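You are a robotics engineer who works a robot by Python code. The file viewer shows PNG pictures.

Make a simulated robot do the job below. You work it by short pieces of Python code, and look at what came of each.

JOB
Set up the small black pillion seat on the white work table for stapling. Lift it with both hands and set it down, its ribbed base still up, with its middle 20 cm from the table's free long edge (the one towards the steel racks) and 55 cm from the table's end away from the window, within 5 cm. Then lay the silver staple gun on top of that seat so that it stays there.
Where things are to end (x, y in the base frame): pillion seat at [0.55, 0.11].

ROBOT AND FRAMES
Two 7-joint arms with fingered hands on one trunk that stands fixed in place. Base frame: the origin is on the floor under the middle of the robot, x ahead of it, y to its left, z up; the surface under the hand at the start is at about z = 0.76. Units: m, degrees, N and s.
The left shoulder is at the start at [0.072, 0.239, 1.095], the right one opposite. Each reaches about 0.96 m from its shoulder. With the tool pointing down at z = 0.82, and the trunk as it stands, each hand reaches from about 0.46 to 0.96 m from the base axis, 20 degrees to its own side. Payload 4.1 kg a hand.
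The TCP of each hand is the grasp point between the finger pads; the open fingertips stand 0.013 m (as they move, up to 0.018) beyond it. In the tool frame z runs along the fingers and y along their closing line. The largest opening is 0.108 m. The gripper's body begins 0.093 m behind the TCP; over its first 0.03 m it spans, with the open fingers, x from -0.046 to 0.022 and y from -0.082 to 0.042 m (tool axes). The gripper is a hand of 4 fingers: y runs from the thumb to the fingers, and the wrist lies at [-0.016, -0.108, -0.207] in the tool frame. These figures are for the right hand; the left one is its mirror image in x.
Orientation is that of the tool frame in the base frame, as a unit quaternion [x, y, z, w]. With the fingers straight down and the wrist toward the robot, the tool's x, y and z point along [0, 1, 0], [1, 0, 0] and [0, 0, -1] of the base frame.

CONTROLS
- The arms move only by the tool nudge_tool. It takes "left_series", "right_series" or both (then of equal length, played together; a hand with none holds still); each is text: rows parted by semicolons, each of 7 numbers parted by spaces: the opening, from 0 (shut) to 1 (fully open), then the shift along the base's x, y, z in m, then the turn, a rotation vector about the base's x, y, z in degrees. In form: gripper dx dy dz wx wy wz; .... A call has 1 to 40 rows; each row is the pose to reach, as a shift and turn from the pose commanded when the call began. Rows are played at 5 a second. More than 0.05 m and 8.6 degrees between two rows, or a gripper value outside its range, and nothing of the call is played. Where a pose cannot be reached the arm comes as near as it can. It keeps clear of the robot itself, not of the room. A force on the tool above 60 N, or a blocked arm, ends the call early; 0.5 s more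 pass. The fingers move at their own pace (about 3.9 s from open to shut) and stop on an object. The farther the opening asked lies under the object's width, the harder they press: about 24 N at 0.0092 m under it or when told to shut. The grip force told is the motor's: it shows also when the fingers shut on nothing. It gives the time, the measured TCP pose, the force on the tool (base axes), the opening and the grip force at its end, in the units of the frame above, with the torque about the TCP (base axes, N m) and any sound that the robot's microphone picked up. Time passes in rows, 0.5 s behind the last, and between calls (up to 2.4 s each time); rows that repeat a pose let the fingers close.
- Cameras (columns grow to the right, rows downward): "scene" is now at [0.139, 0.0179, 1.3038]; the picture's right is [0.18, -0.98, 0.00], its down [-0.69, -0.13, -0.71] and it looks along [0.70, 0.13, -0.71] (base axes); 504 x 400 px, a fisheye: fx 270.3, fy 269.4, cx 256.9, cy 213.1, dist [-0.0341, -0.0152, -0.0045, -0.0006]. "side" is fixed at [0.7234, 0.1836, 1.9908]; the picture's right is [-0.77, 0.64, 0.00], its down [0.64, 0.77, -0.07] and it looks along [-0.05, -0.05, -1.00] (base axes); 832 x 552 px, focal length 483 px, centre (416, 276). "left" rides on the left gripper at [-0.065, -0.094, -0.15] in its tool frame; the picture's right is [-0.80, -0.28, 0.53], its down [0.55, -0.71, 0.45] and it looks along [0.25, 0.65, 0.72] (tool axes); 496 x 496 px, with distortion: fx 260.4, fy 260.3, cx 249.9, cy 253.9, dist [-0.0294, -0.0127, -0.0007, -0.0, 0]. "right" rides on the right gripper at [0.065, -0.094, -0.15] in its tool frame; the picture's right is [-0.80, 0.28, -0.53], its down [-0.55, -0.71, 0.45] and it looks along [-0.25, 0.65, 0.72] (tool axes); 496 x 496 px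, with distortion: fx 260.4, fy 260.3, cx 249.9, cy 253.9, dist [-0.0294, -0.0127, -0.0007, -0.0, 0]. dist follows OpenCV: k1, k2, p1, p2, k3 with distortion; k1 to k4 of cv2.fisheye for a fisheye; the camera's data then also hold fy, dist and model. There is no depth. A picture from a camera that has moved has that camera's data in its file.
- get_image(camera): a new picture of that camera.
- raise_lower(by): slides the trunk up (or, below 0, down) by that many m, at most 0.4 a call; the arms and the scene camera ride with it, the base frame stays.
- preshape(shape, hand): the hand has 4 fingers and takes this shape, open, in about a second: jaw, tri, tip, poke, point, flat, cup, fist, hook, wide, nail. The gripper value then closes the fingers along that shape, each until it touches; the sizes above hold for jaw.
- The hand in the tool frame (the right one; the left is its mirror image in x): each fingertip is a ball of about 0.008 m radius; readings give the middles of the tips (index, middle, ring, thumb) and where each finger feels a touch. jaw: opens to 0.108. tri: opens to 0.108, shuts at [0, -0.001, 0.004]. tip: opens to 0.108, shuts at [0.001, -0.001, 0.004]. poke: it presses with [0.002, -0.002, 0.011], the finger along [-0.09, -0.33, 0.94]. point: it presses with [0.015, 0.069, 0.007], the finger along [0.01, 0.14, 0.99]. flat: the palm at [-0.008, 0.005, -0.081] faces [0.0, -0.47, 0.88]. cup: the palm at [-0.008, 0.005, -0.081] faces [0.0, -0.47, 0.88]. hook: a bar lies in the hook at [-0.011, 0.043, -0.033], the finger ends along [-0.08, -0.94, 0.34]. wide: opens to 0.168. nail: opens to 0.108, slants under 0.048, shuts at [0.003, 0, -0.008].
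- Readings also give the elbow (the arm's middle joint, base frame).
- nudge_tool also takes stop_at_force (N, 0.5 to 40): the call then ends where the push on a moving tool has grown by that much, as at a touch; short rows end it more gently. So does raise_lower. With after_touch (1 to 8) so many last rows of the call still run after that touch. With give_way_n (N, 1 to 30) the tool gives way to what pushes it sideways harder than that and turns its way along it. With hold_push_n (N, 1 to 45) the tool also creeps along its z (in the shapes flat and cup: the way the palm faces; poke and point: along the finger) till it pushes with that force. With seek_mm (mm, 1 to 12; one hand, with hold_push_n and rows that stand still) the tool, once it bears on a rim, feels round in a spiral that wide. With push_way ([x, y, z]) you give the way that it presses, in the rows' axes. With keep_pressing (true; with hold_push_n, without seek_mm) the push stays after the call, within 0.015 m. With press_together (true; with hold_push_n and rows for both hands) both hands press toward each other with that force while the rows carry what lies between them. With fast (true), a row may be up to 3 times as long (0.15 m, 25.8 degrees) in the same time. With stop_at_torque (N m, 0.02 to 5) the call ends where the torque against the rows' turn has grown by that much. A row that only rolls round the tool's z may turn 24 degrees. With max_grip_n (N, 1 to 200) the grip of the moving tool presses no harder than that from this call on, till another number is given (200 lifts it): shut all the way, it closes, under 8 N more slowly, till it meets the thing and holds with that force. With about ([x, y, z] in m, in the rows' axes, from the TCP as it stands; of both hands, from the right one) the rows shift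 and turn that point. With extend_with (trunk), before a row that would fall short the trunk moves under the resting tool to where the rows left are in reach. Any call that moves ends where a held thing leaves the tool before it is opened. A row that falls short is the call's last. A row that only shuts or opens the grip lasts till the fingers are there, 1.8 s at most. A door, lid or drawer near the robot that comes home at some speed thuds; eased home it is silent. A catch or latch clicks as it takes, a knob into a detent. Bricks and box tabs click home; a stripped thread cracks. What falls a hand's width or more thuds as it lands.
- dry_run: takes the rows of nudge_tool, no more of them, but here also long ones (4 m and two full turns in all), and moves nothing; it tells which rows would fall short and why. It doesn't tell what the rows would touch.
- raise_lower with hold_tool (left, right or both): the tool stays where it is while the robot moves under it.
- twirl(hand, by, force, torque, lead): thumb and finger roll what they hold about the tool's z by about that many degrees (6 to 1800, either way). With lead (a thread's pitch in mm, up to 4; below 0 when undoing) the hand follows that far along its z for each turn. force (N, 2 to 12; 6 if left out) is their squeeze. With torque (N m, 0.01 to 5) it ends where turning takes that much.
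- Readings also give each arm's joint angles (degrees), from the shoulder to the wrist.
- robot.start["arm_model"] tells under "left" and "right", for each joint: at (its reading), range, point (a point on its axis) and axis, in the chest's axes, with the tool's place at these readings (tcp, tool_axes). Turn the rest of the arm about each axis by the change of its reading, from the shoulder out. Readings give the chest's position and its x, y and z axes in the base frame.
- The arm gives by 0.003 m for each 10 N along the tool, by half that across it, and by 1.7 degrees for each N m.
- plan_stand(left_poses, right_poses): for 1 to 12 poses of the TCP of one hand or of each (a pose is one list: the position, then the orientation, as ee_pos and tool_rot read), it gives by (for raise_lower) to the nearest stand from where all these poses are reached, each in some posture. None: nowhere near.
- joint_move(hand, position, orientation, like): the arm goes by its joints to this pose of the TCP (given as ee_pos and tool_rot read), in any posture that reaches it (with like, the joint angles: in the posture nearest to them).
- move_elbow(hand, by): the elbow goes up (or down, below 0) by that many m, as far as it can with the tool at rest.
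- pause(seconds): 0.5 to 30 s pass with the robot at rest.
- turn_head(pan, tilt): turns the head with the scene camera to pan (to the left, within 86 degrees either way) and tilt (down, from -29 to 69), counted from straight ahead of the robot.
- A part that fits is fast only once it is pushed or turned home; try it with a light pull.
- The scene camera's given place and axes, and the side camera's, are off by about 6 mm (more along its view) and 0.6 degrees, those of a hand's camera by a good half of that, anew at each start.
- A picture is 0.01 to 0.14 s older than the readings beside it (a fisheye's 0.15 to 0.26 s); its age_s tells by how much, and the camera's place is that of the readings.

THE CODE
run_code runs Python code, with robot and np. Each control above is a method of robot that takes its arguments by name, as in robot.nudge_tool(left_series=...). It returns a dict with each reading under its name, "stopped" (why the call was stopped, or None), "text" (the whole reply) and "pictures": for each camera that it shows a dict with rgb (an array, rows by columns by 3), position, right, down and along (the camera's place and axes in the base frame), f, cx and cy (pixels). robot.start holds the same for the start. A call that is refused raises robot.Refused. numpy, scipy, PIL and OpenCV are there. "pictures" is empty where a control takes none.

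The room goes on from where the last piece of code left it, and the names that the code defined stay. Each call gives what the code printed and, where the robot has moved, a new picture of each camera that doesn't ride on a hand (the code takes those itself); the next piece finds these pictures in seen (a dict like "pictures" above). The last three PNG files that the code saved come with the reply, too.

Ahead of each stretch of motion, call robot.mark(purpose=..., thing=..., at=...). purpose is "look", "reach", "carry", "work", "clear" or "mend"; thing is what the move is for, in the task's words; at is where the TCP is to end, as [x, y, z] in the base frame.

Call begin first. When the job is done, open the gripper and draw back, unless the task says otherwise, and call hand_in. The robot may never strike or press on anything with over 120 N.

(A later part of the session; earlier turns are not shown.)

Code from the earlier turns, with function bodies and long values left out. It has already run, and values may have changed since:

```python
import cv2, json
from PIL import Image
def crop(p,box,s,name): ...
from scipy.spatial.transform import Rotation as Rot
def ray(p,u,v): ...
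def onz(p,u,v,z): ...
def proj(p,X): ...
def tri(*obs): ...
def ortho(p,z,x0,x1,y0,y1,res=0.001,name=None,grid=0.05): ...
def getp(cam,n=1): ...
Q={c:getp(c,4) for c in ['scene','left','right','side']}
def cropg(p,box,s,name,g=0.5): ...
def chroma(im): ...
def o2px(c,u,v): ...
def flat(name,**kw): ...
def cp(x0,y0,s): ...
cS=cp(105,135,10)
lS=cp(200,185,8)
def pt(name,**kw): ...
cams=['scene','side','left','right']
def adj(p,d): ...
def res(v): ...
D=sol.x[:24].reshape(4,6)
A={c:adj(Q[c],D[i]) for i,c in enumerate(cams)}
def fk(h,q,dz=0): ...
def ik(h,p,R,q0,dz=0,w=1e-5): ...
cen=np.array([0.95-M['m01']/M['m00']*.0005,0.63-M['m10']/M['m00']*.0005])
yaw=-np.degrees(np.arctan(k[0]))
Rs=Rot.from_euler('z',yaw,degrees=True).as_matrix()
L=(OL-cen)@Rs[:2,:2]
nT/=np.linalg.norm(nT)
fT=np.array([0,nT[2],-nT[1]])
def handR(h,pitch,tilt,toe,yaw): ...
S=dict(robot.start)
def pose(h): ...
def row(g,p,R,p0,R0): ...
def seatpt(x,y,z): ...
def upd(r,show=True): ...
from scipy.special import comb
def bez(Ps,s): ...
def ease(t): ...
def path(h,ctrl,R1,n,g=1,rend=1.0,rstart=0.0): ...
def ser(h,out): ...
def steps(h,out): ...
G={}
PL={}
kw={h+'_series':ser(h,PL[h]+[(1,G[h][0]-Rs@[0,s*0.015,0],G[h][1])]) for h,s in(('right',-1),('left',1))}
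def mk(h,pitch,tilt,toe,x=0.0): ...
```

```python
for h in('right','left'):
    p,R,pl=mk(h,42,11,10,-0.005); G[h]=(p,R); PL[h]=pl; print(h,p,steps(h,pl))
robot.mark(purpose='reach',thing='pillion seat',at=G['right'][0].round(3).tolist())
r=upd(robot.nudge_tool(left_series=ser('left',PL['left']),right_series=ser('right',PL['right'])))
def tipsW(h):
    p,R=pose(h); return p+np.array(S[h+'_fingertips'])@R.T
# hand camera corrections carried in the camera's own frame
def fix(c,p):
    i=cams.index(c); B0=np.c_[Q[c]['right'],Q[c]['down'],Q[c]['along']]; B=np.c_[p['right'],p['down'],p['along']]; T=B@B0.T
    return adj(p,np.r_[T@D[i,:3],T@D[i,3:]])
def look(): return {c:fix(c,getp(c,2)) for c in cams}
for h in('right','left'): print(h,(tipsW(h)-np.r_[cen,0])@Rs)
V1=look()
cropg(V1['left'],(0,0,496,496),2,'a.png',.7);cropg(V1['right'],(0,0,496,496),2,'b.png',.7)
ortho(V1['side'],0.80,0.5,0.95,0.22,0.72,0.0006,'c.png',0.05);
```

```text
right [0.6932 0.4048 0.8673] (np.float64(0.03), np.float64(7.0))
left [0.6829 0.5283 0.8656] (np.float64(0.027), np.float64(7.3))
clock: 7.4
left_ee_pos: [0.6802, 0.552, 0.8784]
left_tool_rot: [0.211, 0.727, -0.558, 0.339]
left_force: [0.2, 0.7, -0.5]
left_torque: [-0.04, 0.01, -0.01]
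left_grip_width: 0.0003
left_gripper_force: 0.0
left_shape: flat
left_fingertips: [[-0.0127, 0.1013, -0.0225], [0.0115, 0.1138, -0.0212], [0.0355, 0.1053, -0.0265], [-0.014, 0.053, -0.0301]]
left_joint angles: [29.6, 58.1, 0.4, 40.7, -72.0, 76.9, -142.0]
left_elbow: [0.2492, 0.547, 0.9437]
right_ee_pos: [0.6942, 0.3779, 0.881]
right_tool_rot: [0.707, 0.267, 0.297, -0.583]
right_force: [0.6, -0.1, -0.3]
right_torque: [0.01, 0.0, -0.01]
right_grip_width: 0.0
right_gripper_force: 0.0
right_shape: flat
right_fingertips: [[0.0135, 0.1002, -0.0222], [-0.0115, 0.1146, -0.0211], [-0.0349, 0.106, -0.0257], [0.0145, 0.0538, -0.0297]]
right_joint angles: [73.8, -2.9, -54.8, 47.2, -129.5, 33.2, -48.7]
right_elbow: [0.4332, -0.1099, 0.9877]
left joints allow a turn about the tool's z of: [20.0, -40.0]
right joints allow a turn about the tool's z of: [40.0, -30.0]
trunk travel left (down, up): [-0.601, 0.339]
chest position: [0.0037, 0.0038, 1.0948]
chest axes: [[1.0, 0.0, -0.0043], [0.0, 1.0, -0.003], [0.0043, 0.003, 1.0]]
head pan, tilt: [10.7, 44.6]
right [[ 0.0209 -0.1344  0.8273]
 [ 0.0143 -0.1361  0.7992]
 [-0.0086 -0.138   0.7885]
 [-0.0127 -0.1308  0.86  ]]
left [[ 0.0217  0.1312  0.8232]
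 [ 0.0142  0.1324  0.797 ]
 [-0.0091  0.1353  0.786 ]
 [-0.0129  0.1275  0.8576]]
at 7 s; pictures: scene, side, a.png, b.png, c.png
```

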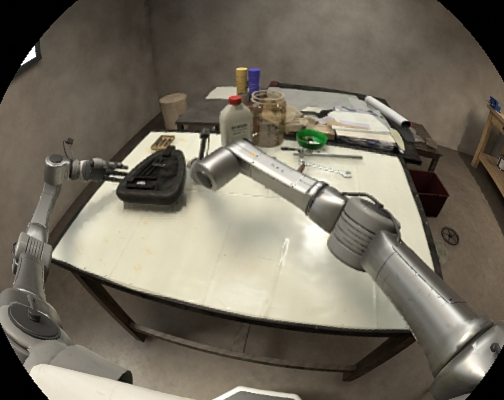

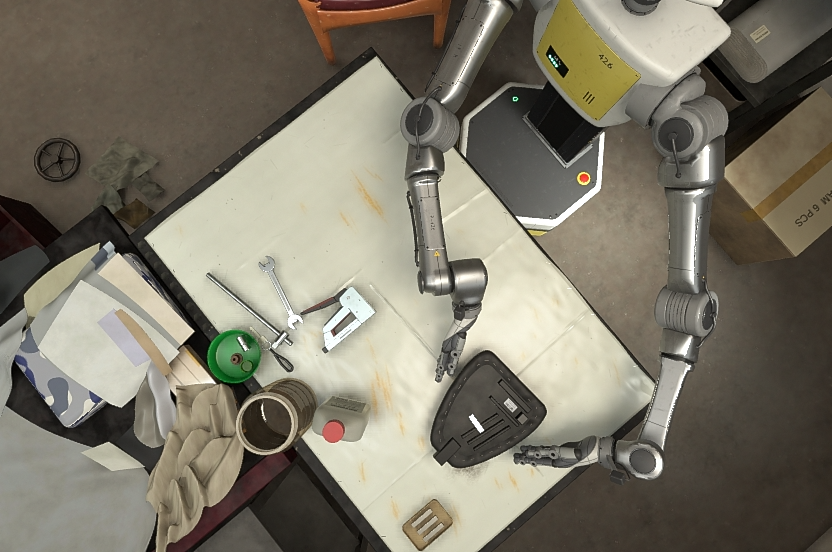

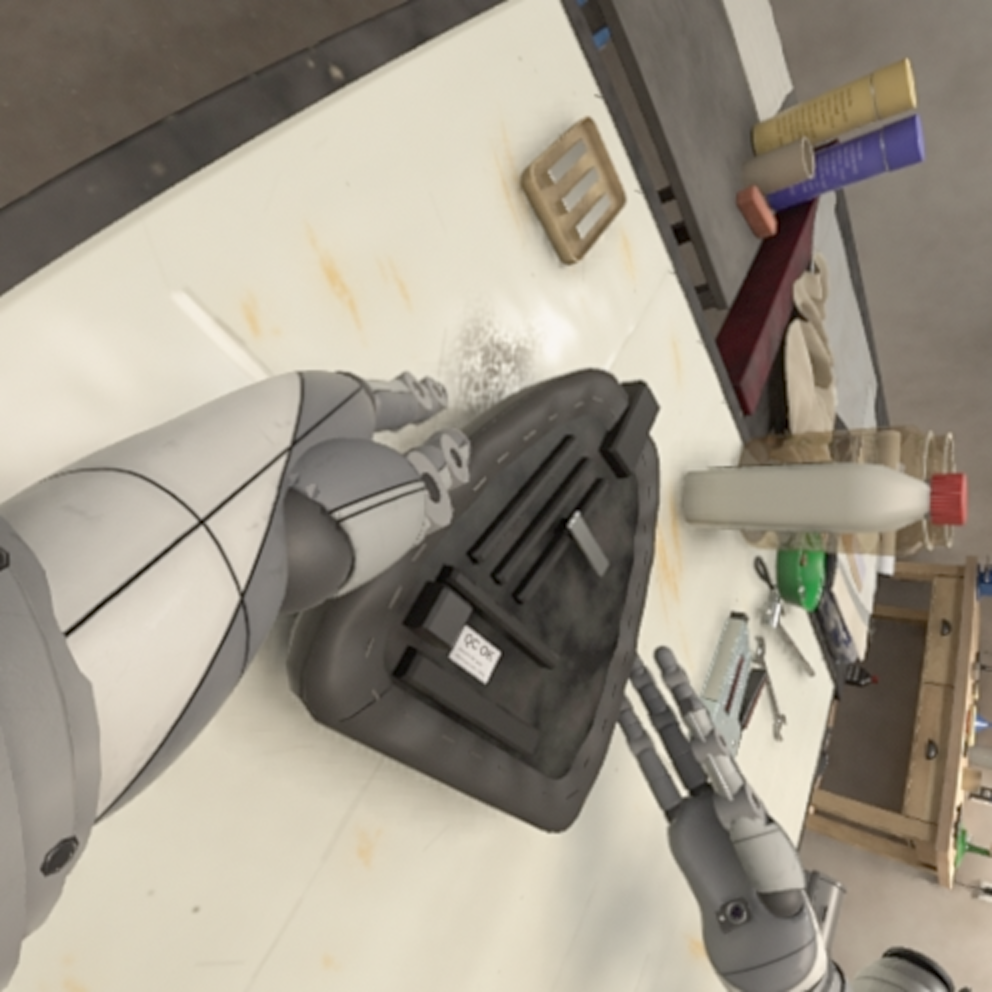

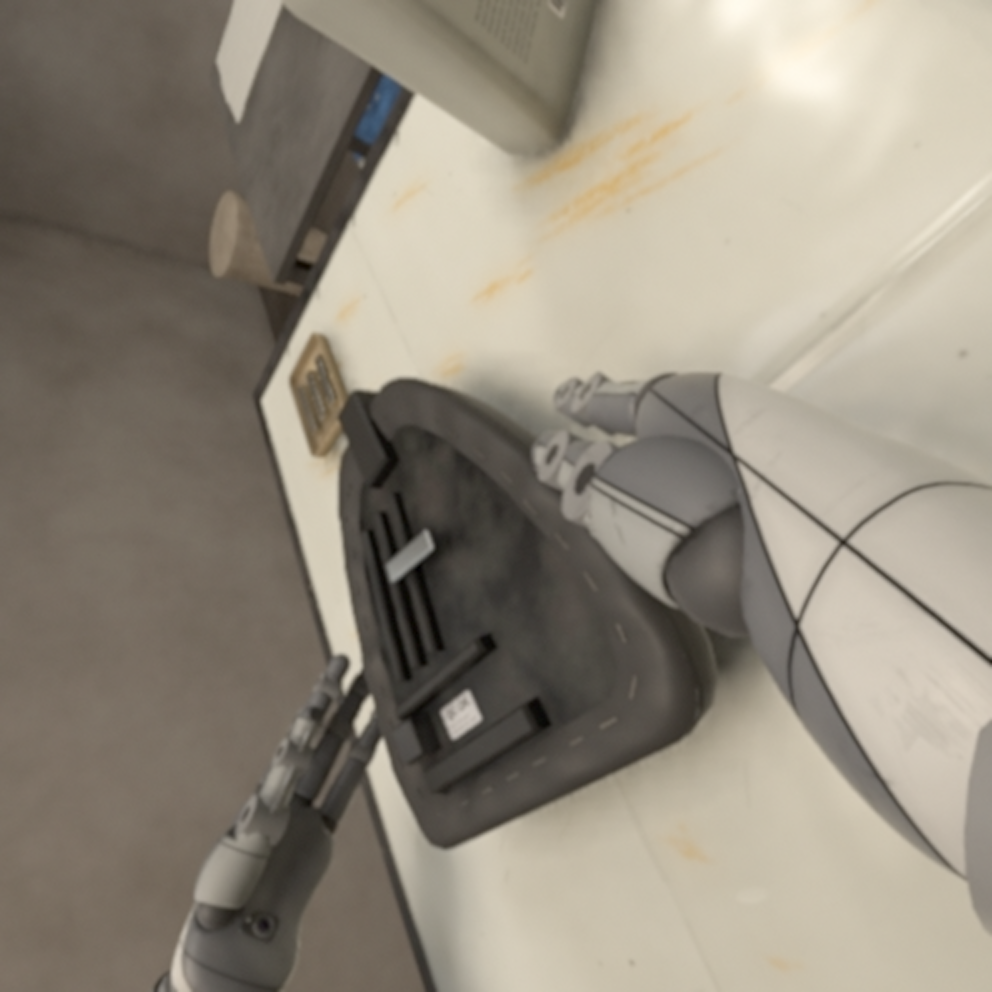

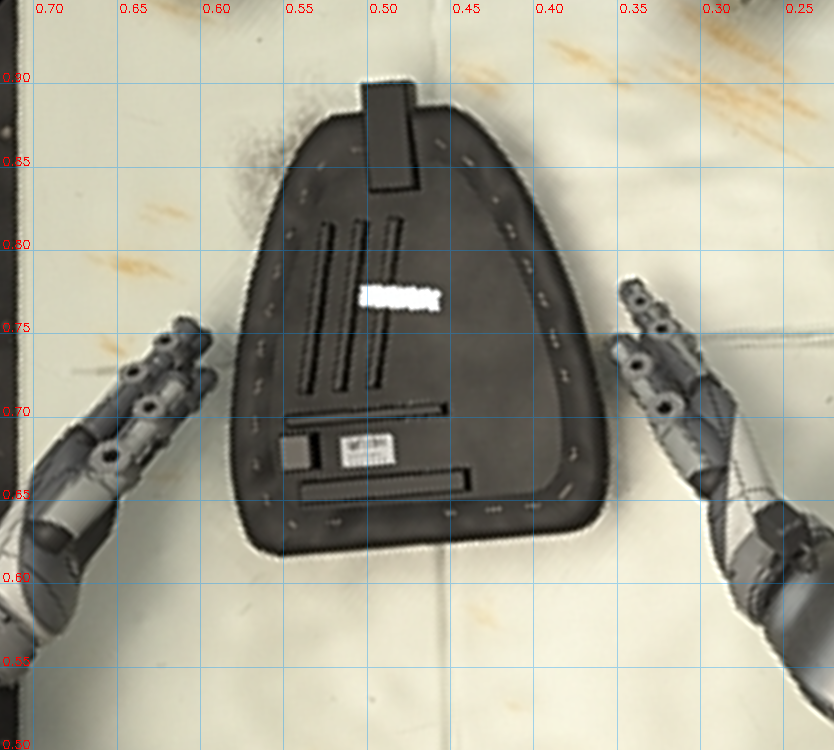

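```python
h2=cp(0,0,2)
def toolhit(h,cam,uv,x):
    p,R=pose(h); o,d=ray(cam,*uv); o=R.T@(o-p); d=R.T@d; X=o+d*(x-o[0])/d[0]; T=X-[0,.005,-.081]; return np.array([T[0],T@fT,T@nT])
def so(u,v): return proj(V1['side'],[0.95-v*.0006,0.72-u*.0006,0.8])[0]
for n,uv,x in[('tip',(630,289),.0135),('dip',(640,301),.02),('pip',(660,328),.02),('base',(702,388),.015)]: print('R',n,toolhit('right',V1['side'],so(*uv),x))
for n,uv,x in[('tip',(184,329),-.0127),('dip',(165,341),-.02),('pip',(134,371),-.02),('base',(84,432),-.015)]: print('L',n,toolhit('left',V1['side'],so(*uv),x))
for n,uv,x in[('ringtip',(622,708),-.035),('ringbase',(678,808),-.030),('midbase',(698,788),-.01)]: print('R',n,toolhit('right',V1['left'],h2(*uv),x))
print(proj(V1['left'],tipsW('right'))*2, proj(V1['right'],tipsW('left'))*2)
def loc(X): return (X-np.r_[cen,0])@Rs
for n,l,r_ in[('label',(475,655),(462,714)),('latchL',(574,515),(390,572)),('latchR',(606,570),(431,541)),('tongueFR',(660,408),(366,393)),('tongueNR',(632,468),(388,461)),('ribR',(556,660),(487,637)),('barR',(536,748),(531,706))]:
    X,e=tri((V1['left'],*h2(*l)),(V1['right'],*h2(*r_))); print(n,X,loc(X),e)
cropg(V1['left'],(135,175,345,425),4,'a.png',.5);cropg(V1['right'],(160,180,370,430),4,'b.png',.5)
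ims=[ortho(V1[c],0.822,0.58,0.95,0.30,0.63,0.0007,None,0.05) for c in ['side','right','left']]
Image.fromarray((((np.hstack(ims)/255.)**.6)*255).astype(np.uint8)).save('c.png')
```

```text
R tip [0.0135 0.1142 0.006 ]
R dip [0.02   0.0957 0.0034]
R pip [ 0.02    0.0703 -0.0026]
R base [ 0.015   0.0215 -0.0146]
L tip [-0.0127  0.1123  0.0088]
L dip [-0.02    0.0951  0.0076]
L pip [-0.02    0.0701  0.0002]
L base [-0.015   0.0262 -0.0108]
R ringtip [-0.035   0.0959 -0.0005]
R ringbase [-0.03    0.0241 -0.009 ]
R midbase [-0.01    0.0288  0.0022]
[[667.0796 656.1015]
 [631.3874 657.5122]
 [610.0724 683.1184]
 [695.2634 710.558 ]] [[335.0158 661.0597]
 [368.9552 663.6254]
 [390.4081 690.1803]
 [305.6067 717.3699]]
label [0.6788 0.495  0.8175] [-0.0606  0.0291  0.8175] [0.0017, 0.0017]
latchL [0.7712 0.496  0.831 ] [0.0315 0.0225 0.831 ] [0.002, 0.002]
latchR [0.7667 0.4508 0.8313] [ 0.0233 -0.0222  0.8313] [0.0023, 0.0023]
tongueFR [0.8948 0.468  0.8237] [ 0.1524 -0.0157  0.8237] [0.0048, 0.0048]
tongueNR [0.8358 0.4675 0.8265] [ 0.0935 -0.0112  0.8265] [0.0037, 0.0037]
ribR [0.7059 0.4459 0.824 ] [-0.0377 -0.022   0.824 ] [0.0022, 0.0022]
barR [0.6633 0.4319 0.8274] [-0.0813 -0.0325  0.8274] [0.0005, 0.0005]
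at 7 s; pictures: a.png, b.png, c.png
```

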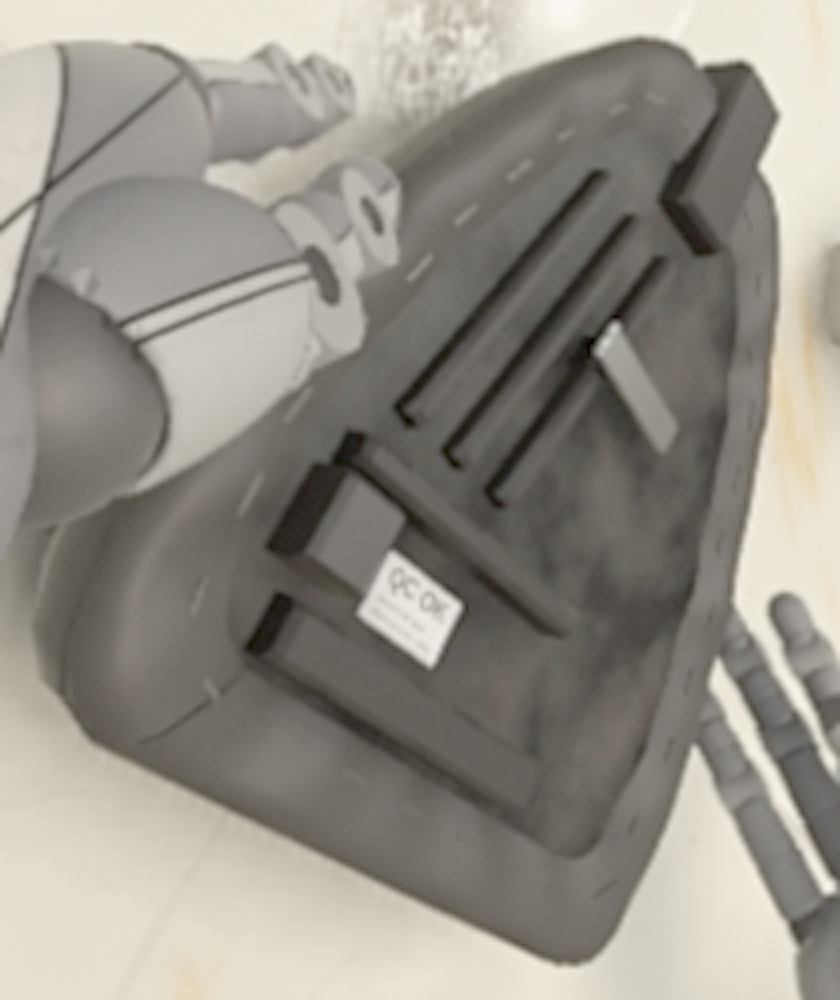

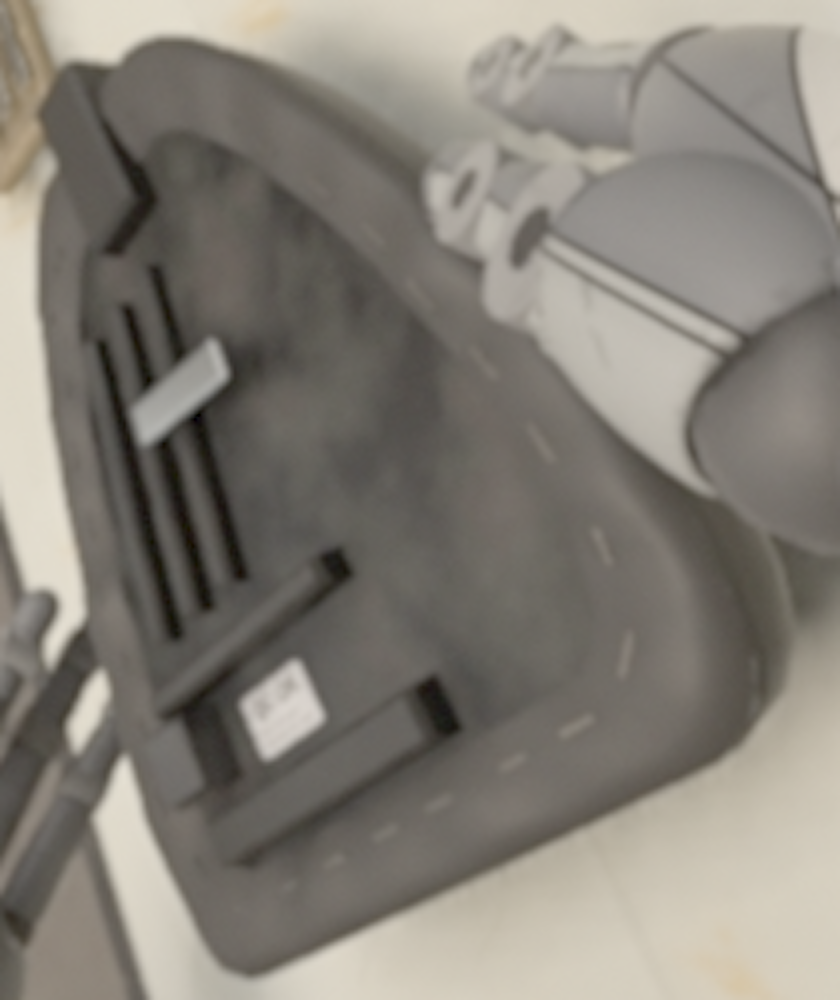

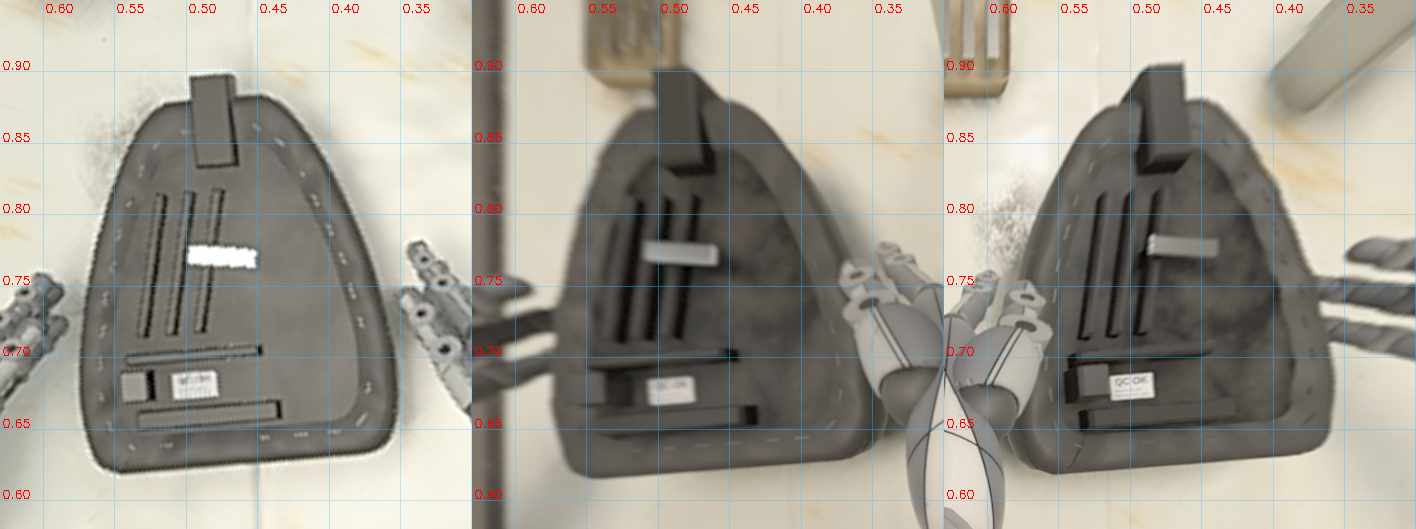

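```python
from scipy.spatial import ConvexHull
Lb=L[(L[:,0]<0.141)&(abs(L[:,1])<0.1145)]
Lb=Lb[~((Lb[:,1]<-0.1)&(abs(Lb[:,0])<0.02))]
Hh=ConvexHull(Lb).equations
def sd(xy): return (xy@Hh[:,:2].T+Hh[:,2]).max(1)
img=np.full((800,800,3),255,np.uint8)
def P2(d,z): return np.c_[(d+0.06)*8000,(0.84-z)*8000].astype(np.int32)
la=cp(135,175,4); rb=cp(160,180,4)
sets=[(V1['left'],la,[(35,620),(42,560),(45,675),(90,740),(250,820),(400,890),(450,130),(540,72),(720,600),(765,350)],(255,0,0)),
(V1['right'],rb,[(792,630),(775,560),(780,700),(730,758),(550,845),(400,910),(350,110),(400,145),(95,620),(55,380)],(0,150,0)),
(A['left'],lS,[(500,800),(650,690),(350,895),(815,500),(745,330),(620,205)],(0,0,255)),
(A['scene'],cS,[(300,680),(500,690),(640,697),(740,620),(785,500),(803,350)],(200,0,200))]
for cam,f,uvs,col in sets:
    for uv in uvs:
        zs=np.linspace(0.755,0.835,60); X=np.array([loc(onz(cam,*f(*uv),z)) for z in zs]); cv2.polylines(img,[P2(sd(X[:,:2]),zs)],False,col,1)
for z in np.arange(0.76,0.84,0.01): cv2.polylines(img,[P2(np.array([-.06,.04]),np.array([z,z]))],False,(200,200,200),1); cv2.putText(img,'%.2f'%z,(2,int((0.84-z)*8000)),0,.4,(0,0,0))
for d in np.arange(-.06,.04,.01): cv2.polylines(img,[P2(np.array([d,d]),np.array([.74,.84]))],False,(200,200,200),1); cv2.putText(img,'%.2f'%d,(int((d+.06)*8000),790),0,.4,(0,0,0))
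Image.fromarray(img).save('a.png')
```

```text
at 7 s; pictures: a.png
```

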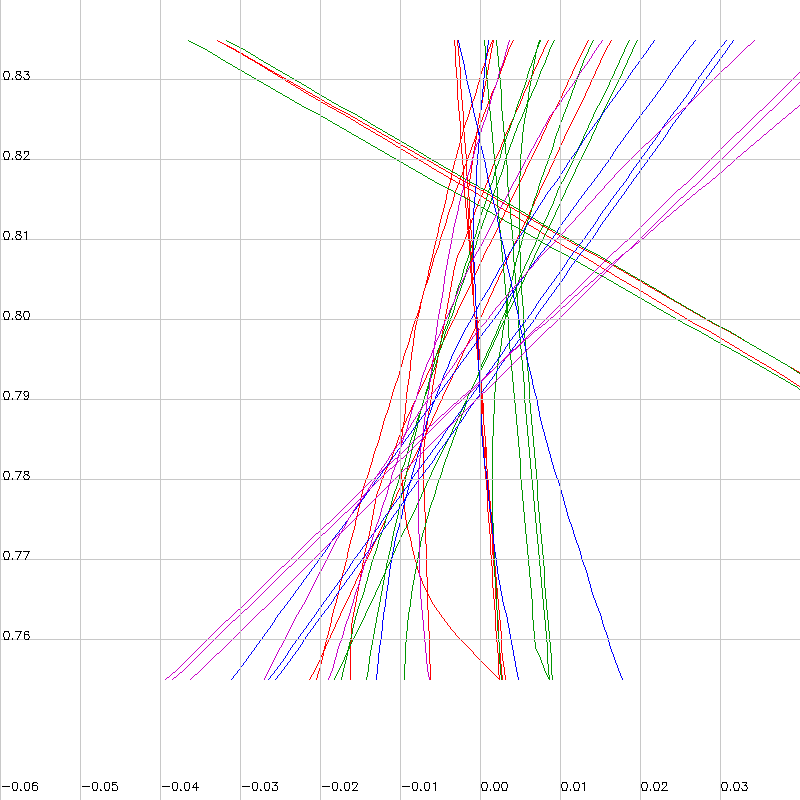

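```python
from scipy.interpolate import PchipInterpolator
from scipy.spatial import cKDTree
prof=PchipInterpolator([0.76,0.764,0.77,0.78,0.79,0.80,0.807,0.813,0.818],[-.06,-.038,-.025,-.013,-.006,-.002,-.001,-.002,-.008])
hw=PchipInterpolator([-.1,-.08,-.06,-.04,-.02,0,.02,.04,.06,.08],[.108,.1124,.1136,.1125,.1093,.1055,.1006,.095,.088,.081])
xs,zs=np.meshgrid(np.arange(-.1,.08,.0007),np.arange(.76,.818,.0004)); SP=np.c_[xs.ravel(),-(hw(xs)+prof(zs)).ravel(),zs.ravel()]; KT=cKDTree(SP)
pal=np.array([0,.005,-.081])
def tp(x,f,n): return pal+[x,0,0]+f*fT+n*nT
FING=[(tp(.0135,.1117,.007),tp(.012,.07,-.002),tp(.01,.025,-.012)),(tp(-.0115,.1249,.0012),tp(-.011,.077,-.007),tp(-.01,.028,-.014)),(tp(-.035,.115,.001),tp(-.033,.07,-.007),tp(-.03,.024,-.013))]
FP=[np.r_[np.linspace(a,b,25),np.linspace(b,c,25)] for a,b,c in FING]; FRad=np.linspace(.008,.0095,50)
def contact(pitch,tilt,toe,zmin=0.773):
    R=handR('right',pitch,tilt,toe,0); W=[f@R.T for f in FP]
    p=np.array([-W[1][8,0],-.13-W[1][0,1],zmin-min(w[0,2] for w in W)])
    for it in range(3):
        ys=[];cs=[]
        for w in W:
            y=0
            for k in range(8):
                d,i=KT.query(w+p+[0,y,0]); j=(d-FRad).argmin(); y+=(d-FRad)[j]
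            ys.append(y);cs.append(SP[i[j]])
        cs=np.array(cs)
        if it<2: p[0]-=cs[:,0].mean()
    ys=np.array(ys); return p+[0,ys.min(),0],R,ys-ys.min(),cs
for pitch in(40,46,52):
  for tilt in(16,21,26):
    for toe in(0,4,8):
        p,R,gap,cs=contact(pitch,tilt,toe); w=seatpt(*(p+R@[-.016,-.108,-.207]))
        print(pitch,tilt,toe,'gap',(gap*1e3).round(1),'x',(cs[:,0]*1e3).round(),'z',cs[:,2].round(3),'wrist',w.round(3),round(np.linalg.norm(w-[.073,-.232,1.116]),3))
print(G['right'][0]+G['right'][1]@[-.016,-.108,-.207])
```

```text
40 16 0 gap [3.2 3.5 0. ] x [ 26.   4. -29.] z [0.811 0.799 0.797] wrist [0.561 0.243 0.94 ] 0.703
40 16 4 gap [0.  2.  0.9] x [ 23.   5. -27.] z [0.811 0.796 0.794] wrist [0.567 0.23  0.94 ] 0.699
40 16 8 gap [0.  3.3 4.6] x [ 19.   6. -25.] z [0.811 0.793 0.79 ] wrist [0.573 0.215 0.94 ] 0.693
40 21 0 gap [4.1 3.5 0. ] x [ 23.   4. -29.] z [0.81  0.796 0.794] wrist [0.56 0.23 0.93] 0.696
40 21 4 gap [0.4 1.1 0. ] x [ 19.   6. -25.] z [0.81  0.793 0.79 ] wrist [0.565 0.218 0.93 ] 0.692
40 21 8 gap [0.  1.5 2.8] x [ 16.   9. -24.] z [0.81  0.789 0.787] wrist [0.573 0.203 0.93 ] 0.688
40 26 0 gap [5.3 3.6 0. ] x [ 19.   4. -26.] z [0.81  0.793 0.789] wrist [0.557 0.218 0.919] 0.689
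40 26 4 gap [2.1 1.1 0. ] x [ 16.   8. -24.] z [0.81  0.788 0.786] wrist [0.563 0.205 0.919] 0.686
40 26 8 gap [0.6 0.  1.3] x [ 14.   8. -22.] z [0.81  0.788 0.783] wrist [0.573 0.192 0.919] 0.685
46 16 0 gap [2.2 3.6 0. ] x [ 26.   2. -27.] z [0.808 0.798 0.797] wrist [0.579 0.238 0.959] 0.708
46 16 4 gap [0.  3.1 1.7] x [ 23.   3. -26.] z [0.808 0.796 0.795] wrist [0.586 0.226 0.959] 0.705
46 16 8 gap [0.  4.6 5.4] x [ 21.   4. -25.] z [0.808 0.794 0.792] wrist [0.593 0.212 0.959] 0.702
46 21 0 gap [3.1 3.6 0. ] x [ 23.   3. -26.] z [0.808 0.796 0.793] wrist [0.578 0.224 0.948] 0.701
46 21 4 gap [0.  2.  0.6] x [ 20.   4. -24.] z [0.808 0.792 0.789] wrist [0.585 0.213 0.948] 0.698
46 21 8 gap [0.  3.1 3.9] x [ 18.   6. -23.] z [0.808 0.789 0.787] wrist [0.594 0.199 0.948] 0.697
46 26 0 gap [4.2 3.7 0. ] x [ 20.   4. -24.] z [0.808 0.791 0.788] wrist [0.575 0.21  0.936] 0.693
46 26 4 gap [1.  1.5 0. ] x [ 18.   6. -24.] z [0.808 0.788 0.786] wrist [0.584 0.199 0.936] 0.692
46 26 8 gap [0.  1.2 2. ] x [ 16.   7. -22.] z [0.808 0.786 0.784] wrist [0.594 0.187 0.936] 0.692
52 16 0 gap [1.5 3.8 0. ] x [ 25.   1. -26.] z [0.806 0.798 0.796] wrist [0.598 0.235 0.976] 0.716
52 16 4 gap [0.  4.1 2.4] x [ 24.   2. -25.] z [0.806 0.796 0.794] wrist [0.606 0.224 0.976] 0.715
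52 16 8 gap [0.  5.8 6. ] x [ 23.   2. -24.] z [0.806 0.794 0.792] wrist [0.615 0.211 0.976] 0.714
52 21 0 gap [2.2 3.8 0. ] x [ 23.   2. -25.] z [0.806 0.795 0.792] wrist [0.598 0.219 0.964] 0.708
52 21 4 gap [0.  3.2 1.4] x [ 21.   3. -24.] z [0.806 0.791 0.789] wrist [0.606 0.208 0.964] 0.708
52 21 8 gap [0.  4.5 4.8] x [ 20.   4. -24.] z [0.806 0.789 0.788] wrist [0.616 0.197 0.964] 0.708
52 26 0 gap [3.2 3.8 0. ] x [ 20.   4. -24.] z [0.806 0.789 0.788] wrist [0.596 0.204 0.952] 0.7
52 26 4 gap [0.  1.8 0. ] x [ 19.   4. -24.] z [0.806 0.787 0.786] wrist [0.606 0.195 0.952] 0.702
52 26 8 gap [0.  2.8 3.1] x [ 18.   4. -22.] z [0.806 0.786 0.784] wrist [0.617 0.183 0.952] 0.704
[0.5828 0.219  0.9571]
at 7 s; pictures: none, as the robot has not moved
```

```python
p,R,gap,cs=contact(42,20,4); print(p,gap,cs)
G['right']=(seatpt(*p),Rs@R); G['left']=(seatpt(p[0],-p[1],p[2]),handR('left',42,20,4,yaw))
for h,s in(('right',-1),('left',1)):
    PL[h]=path(h,[G[h][0]+Rs@[0,s*0.012,0],G[h][0]+Rs@[0,s*0.002,0]],G[h][1],7,rend=0.7); print(h,G[h][0],steps(h,PL[h]))
    for g,pp,RR in PL[h]: print(loc(pp+np.array(S[h+'_fingertips'])@RR.T).round(3).tolist())
t=robot.dry_run(**{h+'_series':ser(h,PL[h]+[(1,G[h][0]-Rs@[0,s*0.015,0],G[h][1])]) for h,s in(('right',-1),('left',1))})['text']; print(t)
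if t.startswith('every'):
    robot.mark(purpose='reach',thing='pillion seat',at=G['right'][0].round(3).tolist())
    r=upd(robot.nudge_tool(left_series=ser('left',PL['left']),right_series=ser('right',PL['right'])))
    for h in('right','left'): print(h,loc(tipsW(h)))
    V2=look()
    Image.fromarray(np.hstack([cropg(V2[c],(100,130,400,450),2.5,None,.6) for c in('left','right')])).save('a.png')
    ortho(V2['side'],0.80,0.5,0.95,0.22,0.72,0.0006,'c.png',0.05);
```

```text
[-0.0484 -0.0635  0.8734] [0.     0.0014 0.0002] [[ 0.0197 -0.0995  0.8096]
 [ 0.0043 -0.1003  0.7936]
 [-0.0244 -0.1037  0.7892]]
right [0.6986 0.4037 0.8734] (np.float64(0.005), np.float64(3.3))
[[0.021, -0.133, 0.826], [0.014, -0.134, 0.798], [-0.009, -0.136, 0.787], [-0.013, -0.13, 0.859]]
[[0.021, -0.13, 0.822], [0.014, -0.13, 0.794], [-0.009, -0.13, 0.783], [-0.012, -0.127, 0.855]]
[[0.021, -0.125, 0.817], [0.014, -0.123, 0.789], [-0.009, -0.122, 0.779], [-0.012, -0.122, 0.851]]
[[0.021, -0.119, 0.813], [0.014, -0.116, 0.786], [-0.009, -0.114, 0.775], [-0.012, -0.117, 0.847]]
[[0.021, -0.114, 0.811], [0.014, -0.111, 0.784], [-0.009, -0.109, 0.773], [-0.011, -0.113, 0.845]]
[[0.022, -0.11, 0.811], [0.015, -0.107, 0.783], [-0.009, -0.105, 0.773], [-0.011, -0.109, 0.845]]
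[[0.022, -0.109, 0.811], [0.015, -0.106, 0.783], [-0.009, -0.104, 0.773], [-0.011, -0.107, 0.845]]
left [0.6882 0.5303 0.8734] (np.float64(0.005), np.float64(3.4))
[[0.022, 0.13, 0.822], [0.014, 0.131, 0.796], [-0.009, 0.133, 0.785], [-0.013, 0.127, 0.856]]
[[0.022, 0.127, 0.818], [0.014, 0.127, 0.792], [-0.01, 0.128, 0.781], [-0.013, 0.124, 0.853]]
[[0.021, 0.123, 0.815], [0.014, 0.121, 0.788], [-0.01, 0.121, 0.778], [-0.013, 0.121, 0.85]]
[[0.021, 0.118, 0.811], [0.013, 0.115, 0.785], [-0.01, 0.114, 0.775], [-0.012, 0.116, 0.847]]
[[0.022, 0.114, 0.81], [0.014, 0.11, 0.784], [-0.01, 0.108, 0.773], [-0.012, 0.112, 0.845]]
[[0.022, 0.111, 0.81], [0.014, 0.107, 0.784], [-0.01, 0.105, 0.773], [-0.012, 0.109, 0.845]]
[[0.022, 0.109, 0.81], [0.014, 0.106, 0.784], [-0.01, 0.104, 0.773], [-0.012, 0.108, 0.845]]
every row is in reach
left fingertips at the last pose, as now bent (base frame): [[0.755, 0.564, 0.809], [0.748, 0.56, 0.784], [0.724, 0.556, 0.773], [0.722, 0.56, 0.845]]
right fingertips at the last pose, as now bent (base frame): [[0.77, 0.382, 0.81], [0.763, 0.385, 0.783], [0.739, 0.385, 0.772], [0.737, 0.381, 0.844]]
clock: 9.8
left_ee_pos: [0.6883, 0.532, 0.8734]
left_tool_rot: [0.14, 0.689, -0.599, 0.383]
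left_force: [0.3, 0.9, -0.4]
left_torque: [0.02, 0.0, 0.01]
left_grip_width: 0.0003
left_gripper_force: 0.1
left_shape: flat
left_fingertips: [[-0.0127, 0.1013, -0.0225], [0.0115, 0.1138, -0.0212], [0.0355, 0.1053, -0.0265], [-0.014, 0.053, -0.0301]]
left_joint angles: [24.5, 54.2, 3.9, 47.1, -69.2, 71.1, -132.8]
left_elbow: [0.2346, 0.5377, 0.9161]
right_ee_pos: [0.6968, 0.4021, 0.8725]
right_tool_rot: [0.678, 0.198, 0.331, -0.626]
right_force: [0.1, -0.3, -0.1]
right_torque: [-0.03, 0.02, -0.04]
right_grip_width: 0.0
right_gripper_force: 0.0
right_shape: flat
right_fingertips: [[0.0135, 0.1002, -0.0222], [-0.0115, 0.1146, -0.0211], [-0.0349, 0.106, -0.0257], [0.0145, 0.0538, -0.0297]]
right_joint angles: [77.7, -6.0, -64.5, 41.0, -132.2, 22.1, -27.8]
right_elbow: [0.4261, -0.0815, 1.0005]
left joints allow a turn about the tool's z of: [30.0, -40.0]
right joints allow a turn about the tool's z of: [40.0, -10.0]
trunk travel left (down, up): [-0.601, 0.339]
chest position: [0.0051, 0.0032, 1.0954]
chest axes: [[1.0, 0.0, -0.0043], [0.0, 1.0, -0.0032], [0.0043, 0.0032, 1.0]]
head pan, tilt: [10.7, 44.6]
right [[ 0.0197 -0.1085  0.8099]
 [ 0.0124 -0.1051  0.7822]
 [-0.0107 -0.1031  0.7721]
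 [-0.0128 -0.1069  0.8439]]
left [[ 0.0221  0.1085  0.8092]
 [ 0.0142  0.1046  0.7834]
 [-0.0095  0.103   0.7728]
 [-0.0115  0.107   0.8447]]
at 10 s; pictures: scene, side, a.png, c.png
```

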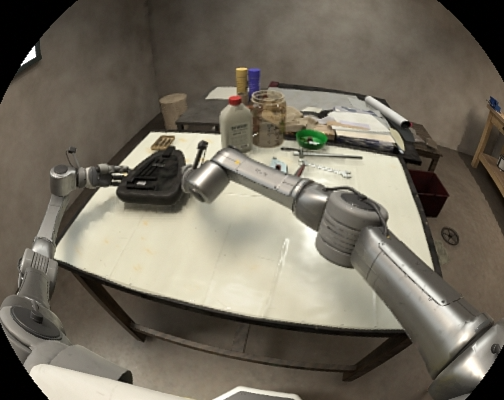

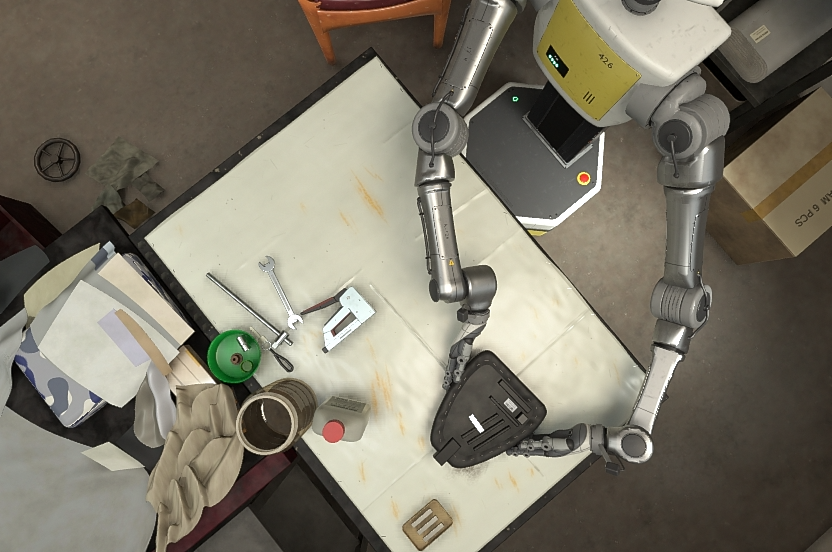

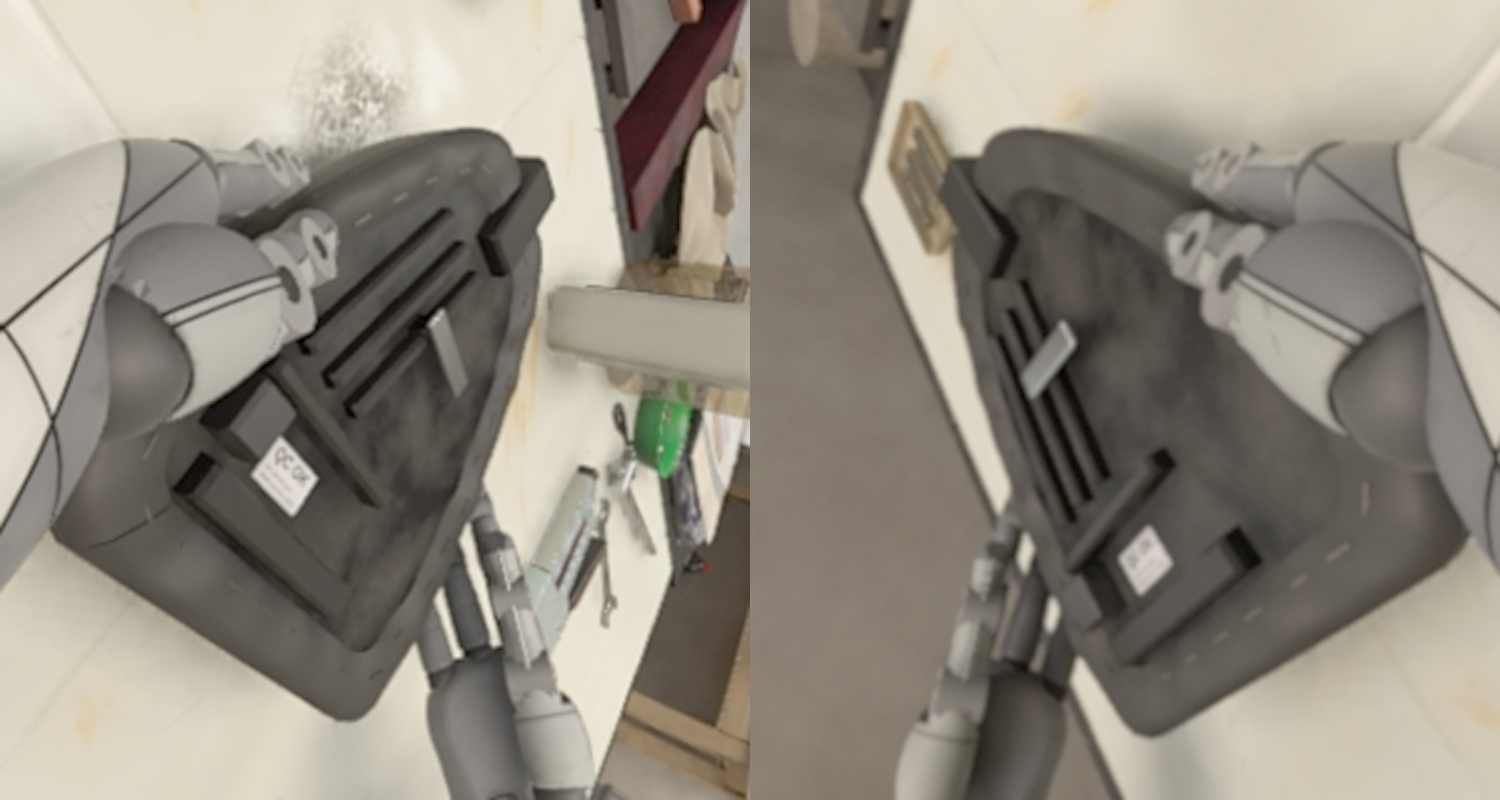

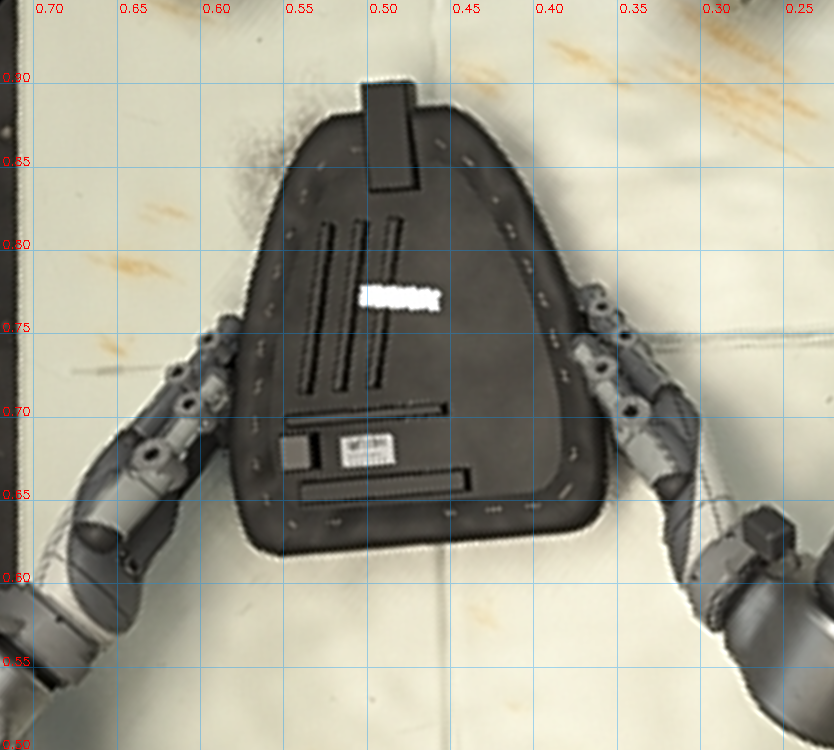

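```python
mid=seatpt(0,0,0.795); about=(mid-pose('right')[0]).round(4).tolist(); print(about)
z=';'.join(['1 0 0 0 0 0 0']*6)
r=upd(robot.nudge_tool(left_series=z,right_series=z,hold_push_n=13,press_together=True,about=about))
for h in('right','left'): print(h,loc(tipsW(h)))
V2=look()
Image.fromarray(np.hstack([cropg(V2[c],(100,130,400,450),2.5,None,.6) for c in('left','right')])).save('a.png')
ortho(V2['side'],0.80,0.5,0.95,0.22,0.72,0.0006,'c.png',0.05);
```

```text
[0.0449, 0.0689, -0.0775]
clock: 11.5
left_ee_pos: [0.6888, 0.5196, 0.8728]
left_tool_rot: [0.137, 0.697, -0.588, 0.387]
left_force: [0.1, 8.3, -1.6]
left_mean force: [-0.08, 5.4, -0.01]
left_torque: [0.69, 0.08, 0.35]
left_grip_width: 0.0003
left_gripper_force: 0.0
left_shape: flat
left_fingertips: [[-0.0118, 0.1039, -0.0266], [0.0109, 0.1169, -0.024], [0.0352, 0.107, -0.0287], [-0.014, 0.053, -0.0301]]
left_touch: [-, [0.0126, 0.1126, -0.0191], [0.0335, 0.098, -0.0293], -]
left_joint angles: [22.7, 54.0, 3.8, 51.9, -70.5, 67.8, -130.0]
left_elbow: [0.2258, 0.5371, 0.9089]
right_ee_pos: [0.7003, 0.4172, 0.8709]
right_tool_rot: [0.685, 0.195, 0.332, -0.618]
right_force: [0.9, -6.7, -1.4]
right_mean force: [0.32, -4.46, -0.09]
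right_torque: [-0.56, -0.04, -0.33]
right_grip_width: 0.0
right_gripper_force: 0.0
right_shape: flat
right_fingertips: [[0.0134, 0.1044, -0.0264], [-0.0111, 0.1173, -0.0232], [-0.0363, 0.1081, -0.03], [0.0145, 0.0538, -0.0297]]
right_touch: [[0.0105, 0.1016, -0.0217], [-0.0121, 0.1127, -0.0179], [-0.0352, 0.0994, -0.0304], -]
right_joint angles: [79.7, -9.5, -64.7, 34.5, -129.0, 21.2, -31.0]
right_elbow: [0.4181, -0.061, 1.0099]
left joints allow a turn about the tool's z of: [30.0, -50.0]
right joints allow a turn about the tool's z of: [20.0, 0.0]
trunk travel left (down, up): [-0.601, 0.339]
chest position: [0.0054, 0.0035, 1.0954]
chest axes: [[1.0, -0.0002, -0.0045], [0.0002, 1.0, -0.0035], [0.0045, 0.0035, 1.0]]
head pan, tilt: [10.7, 44.6]
right [[ 0.025  -0.1006  0.8057]
 [ 0.0176 -0.0954  0.7793]
 [-0.0079 -0.0948  0.7685]
 [-0.0087 -0.0931  0.8428]]
left [[ 0.0206  0.1031  0.8072]
 [ 0.0146  0.0988  0.782 ]
 [-0.01    0.096   0.772 ]
 [-0.0129  0.0959  0.8451]]
at 11 s; pictures: scene, side, a.png, c.png
```

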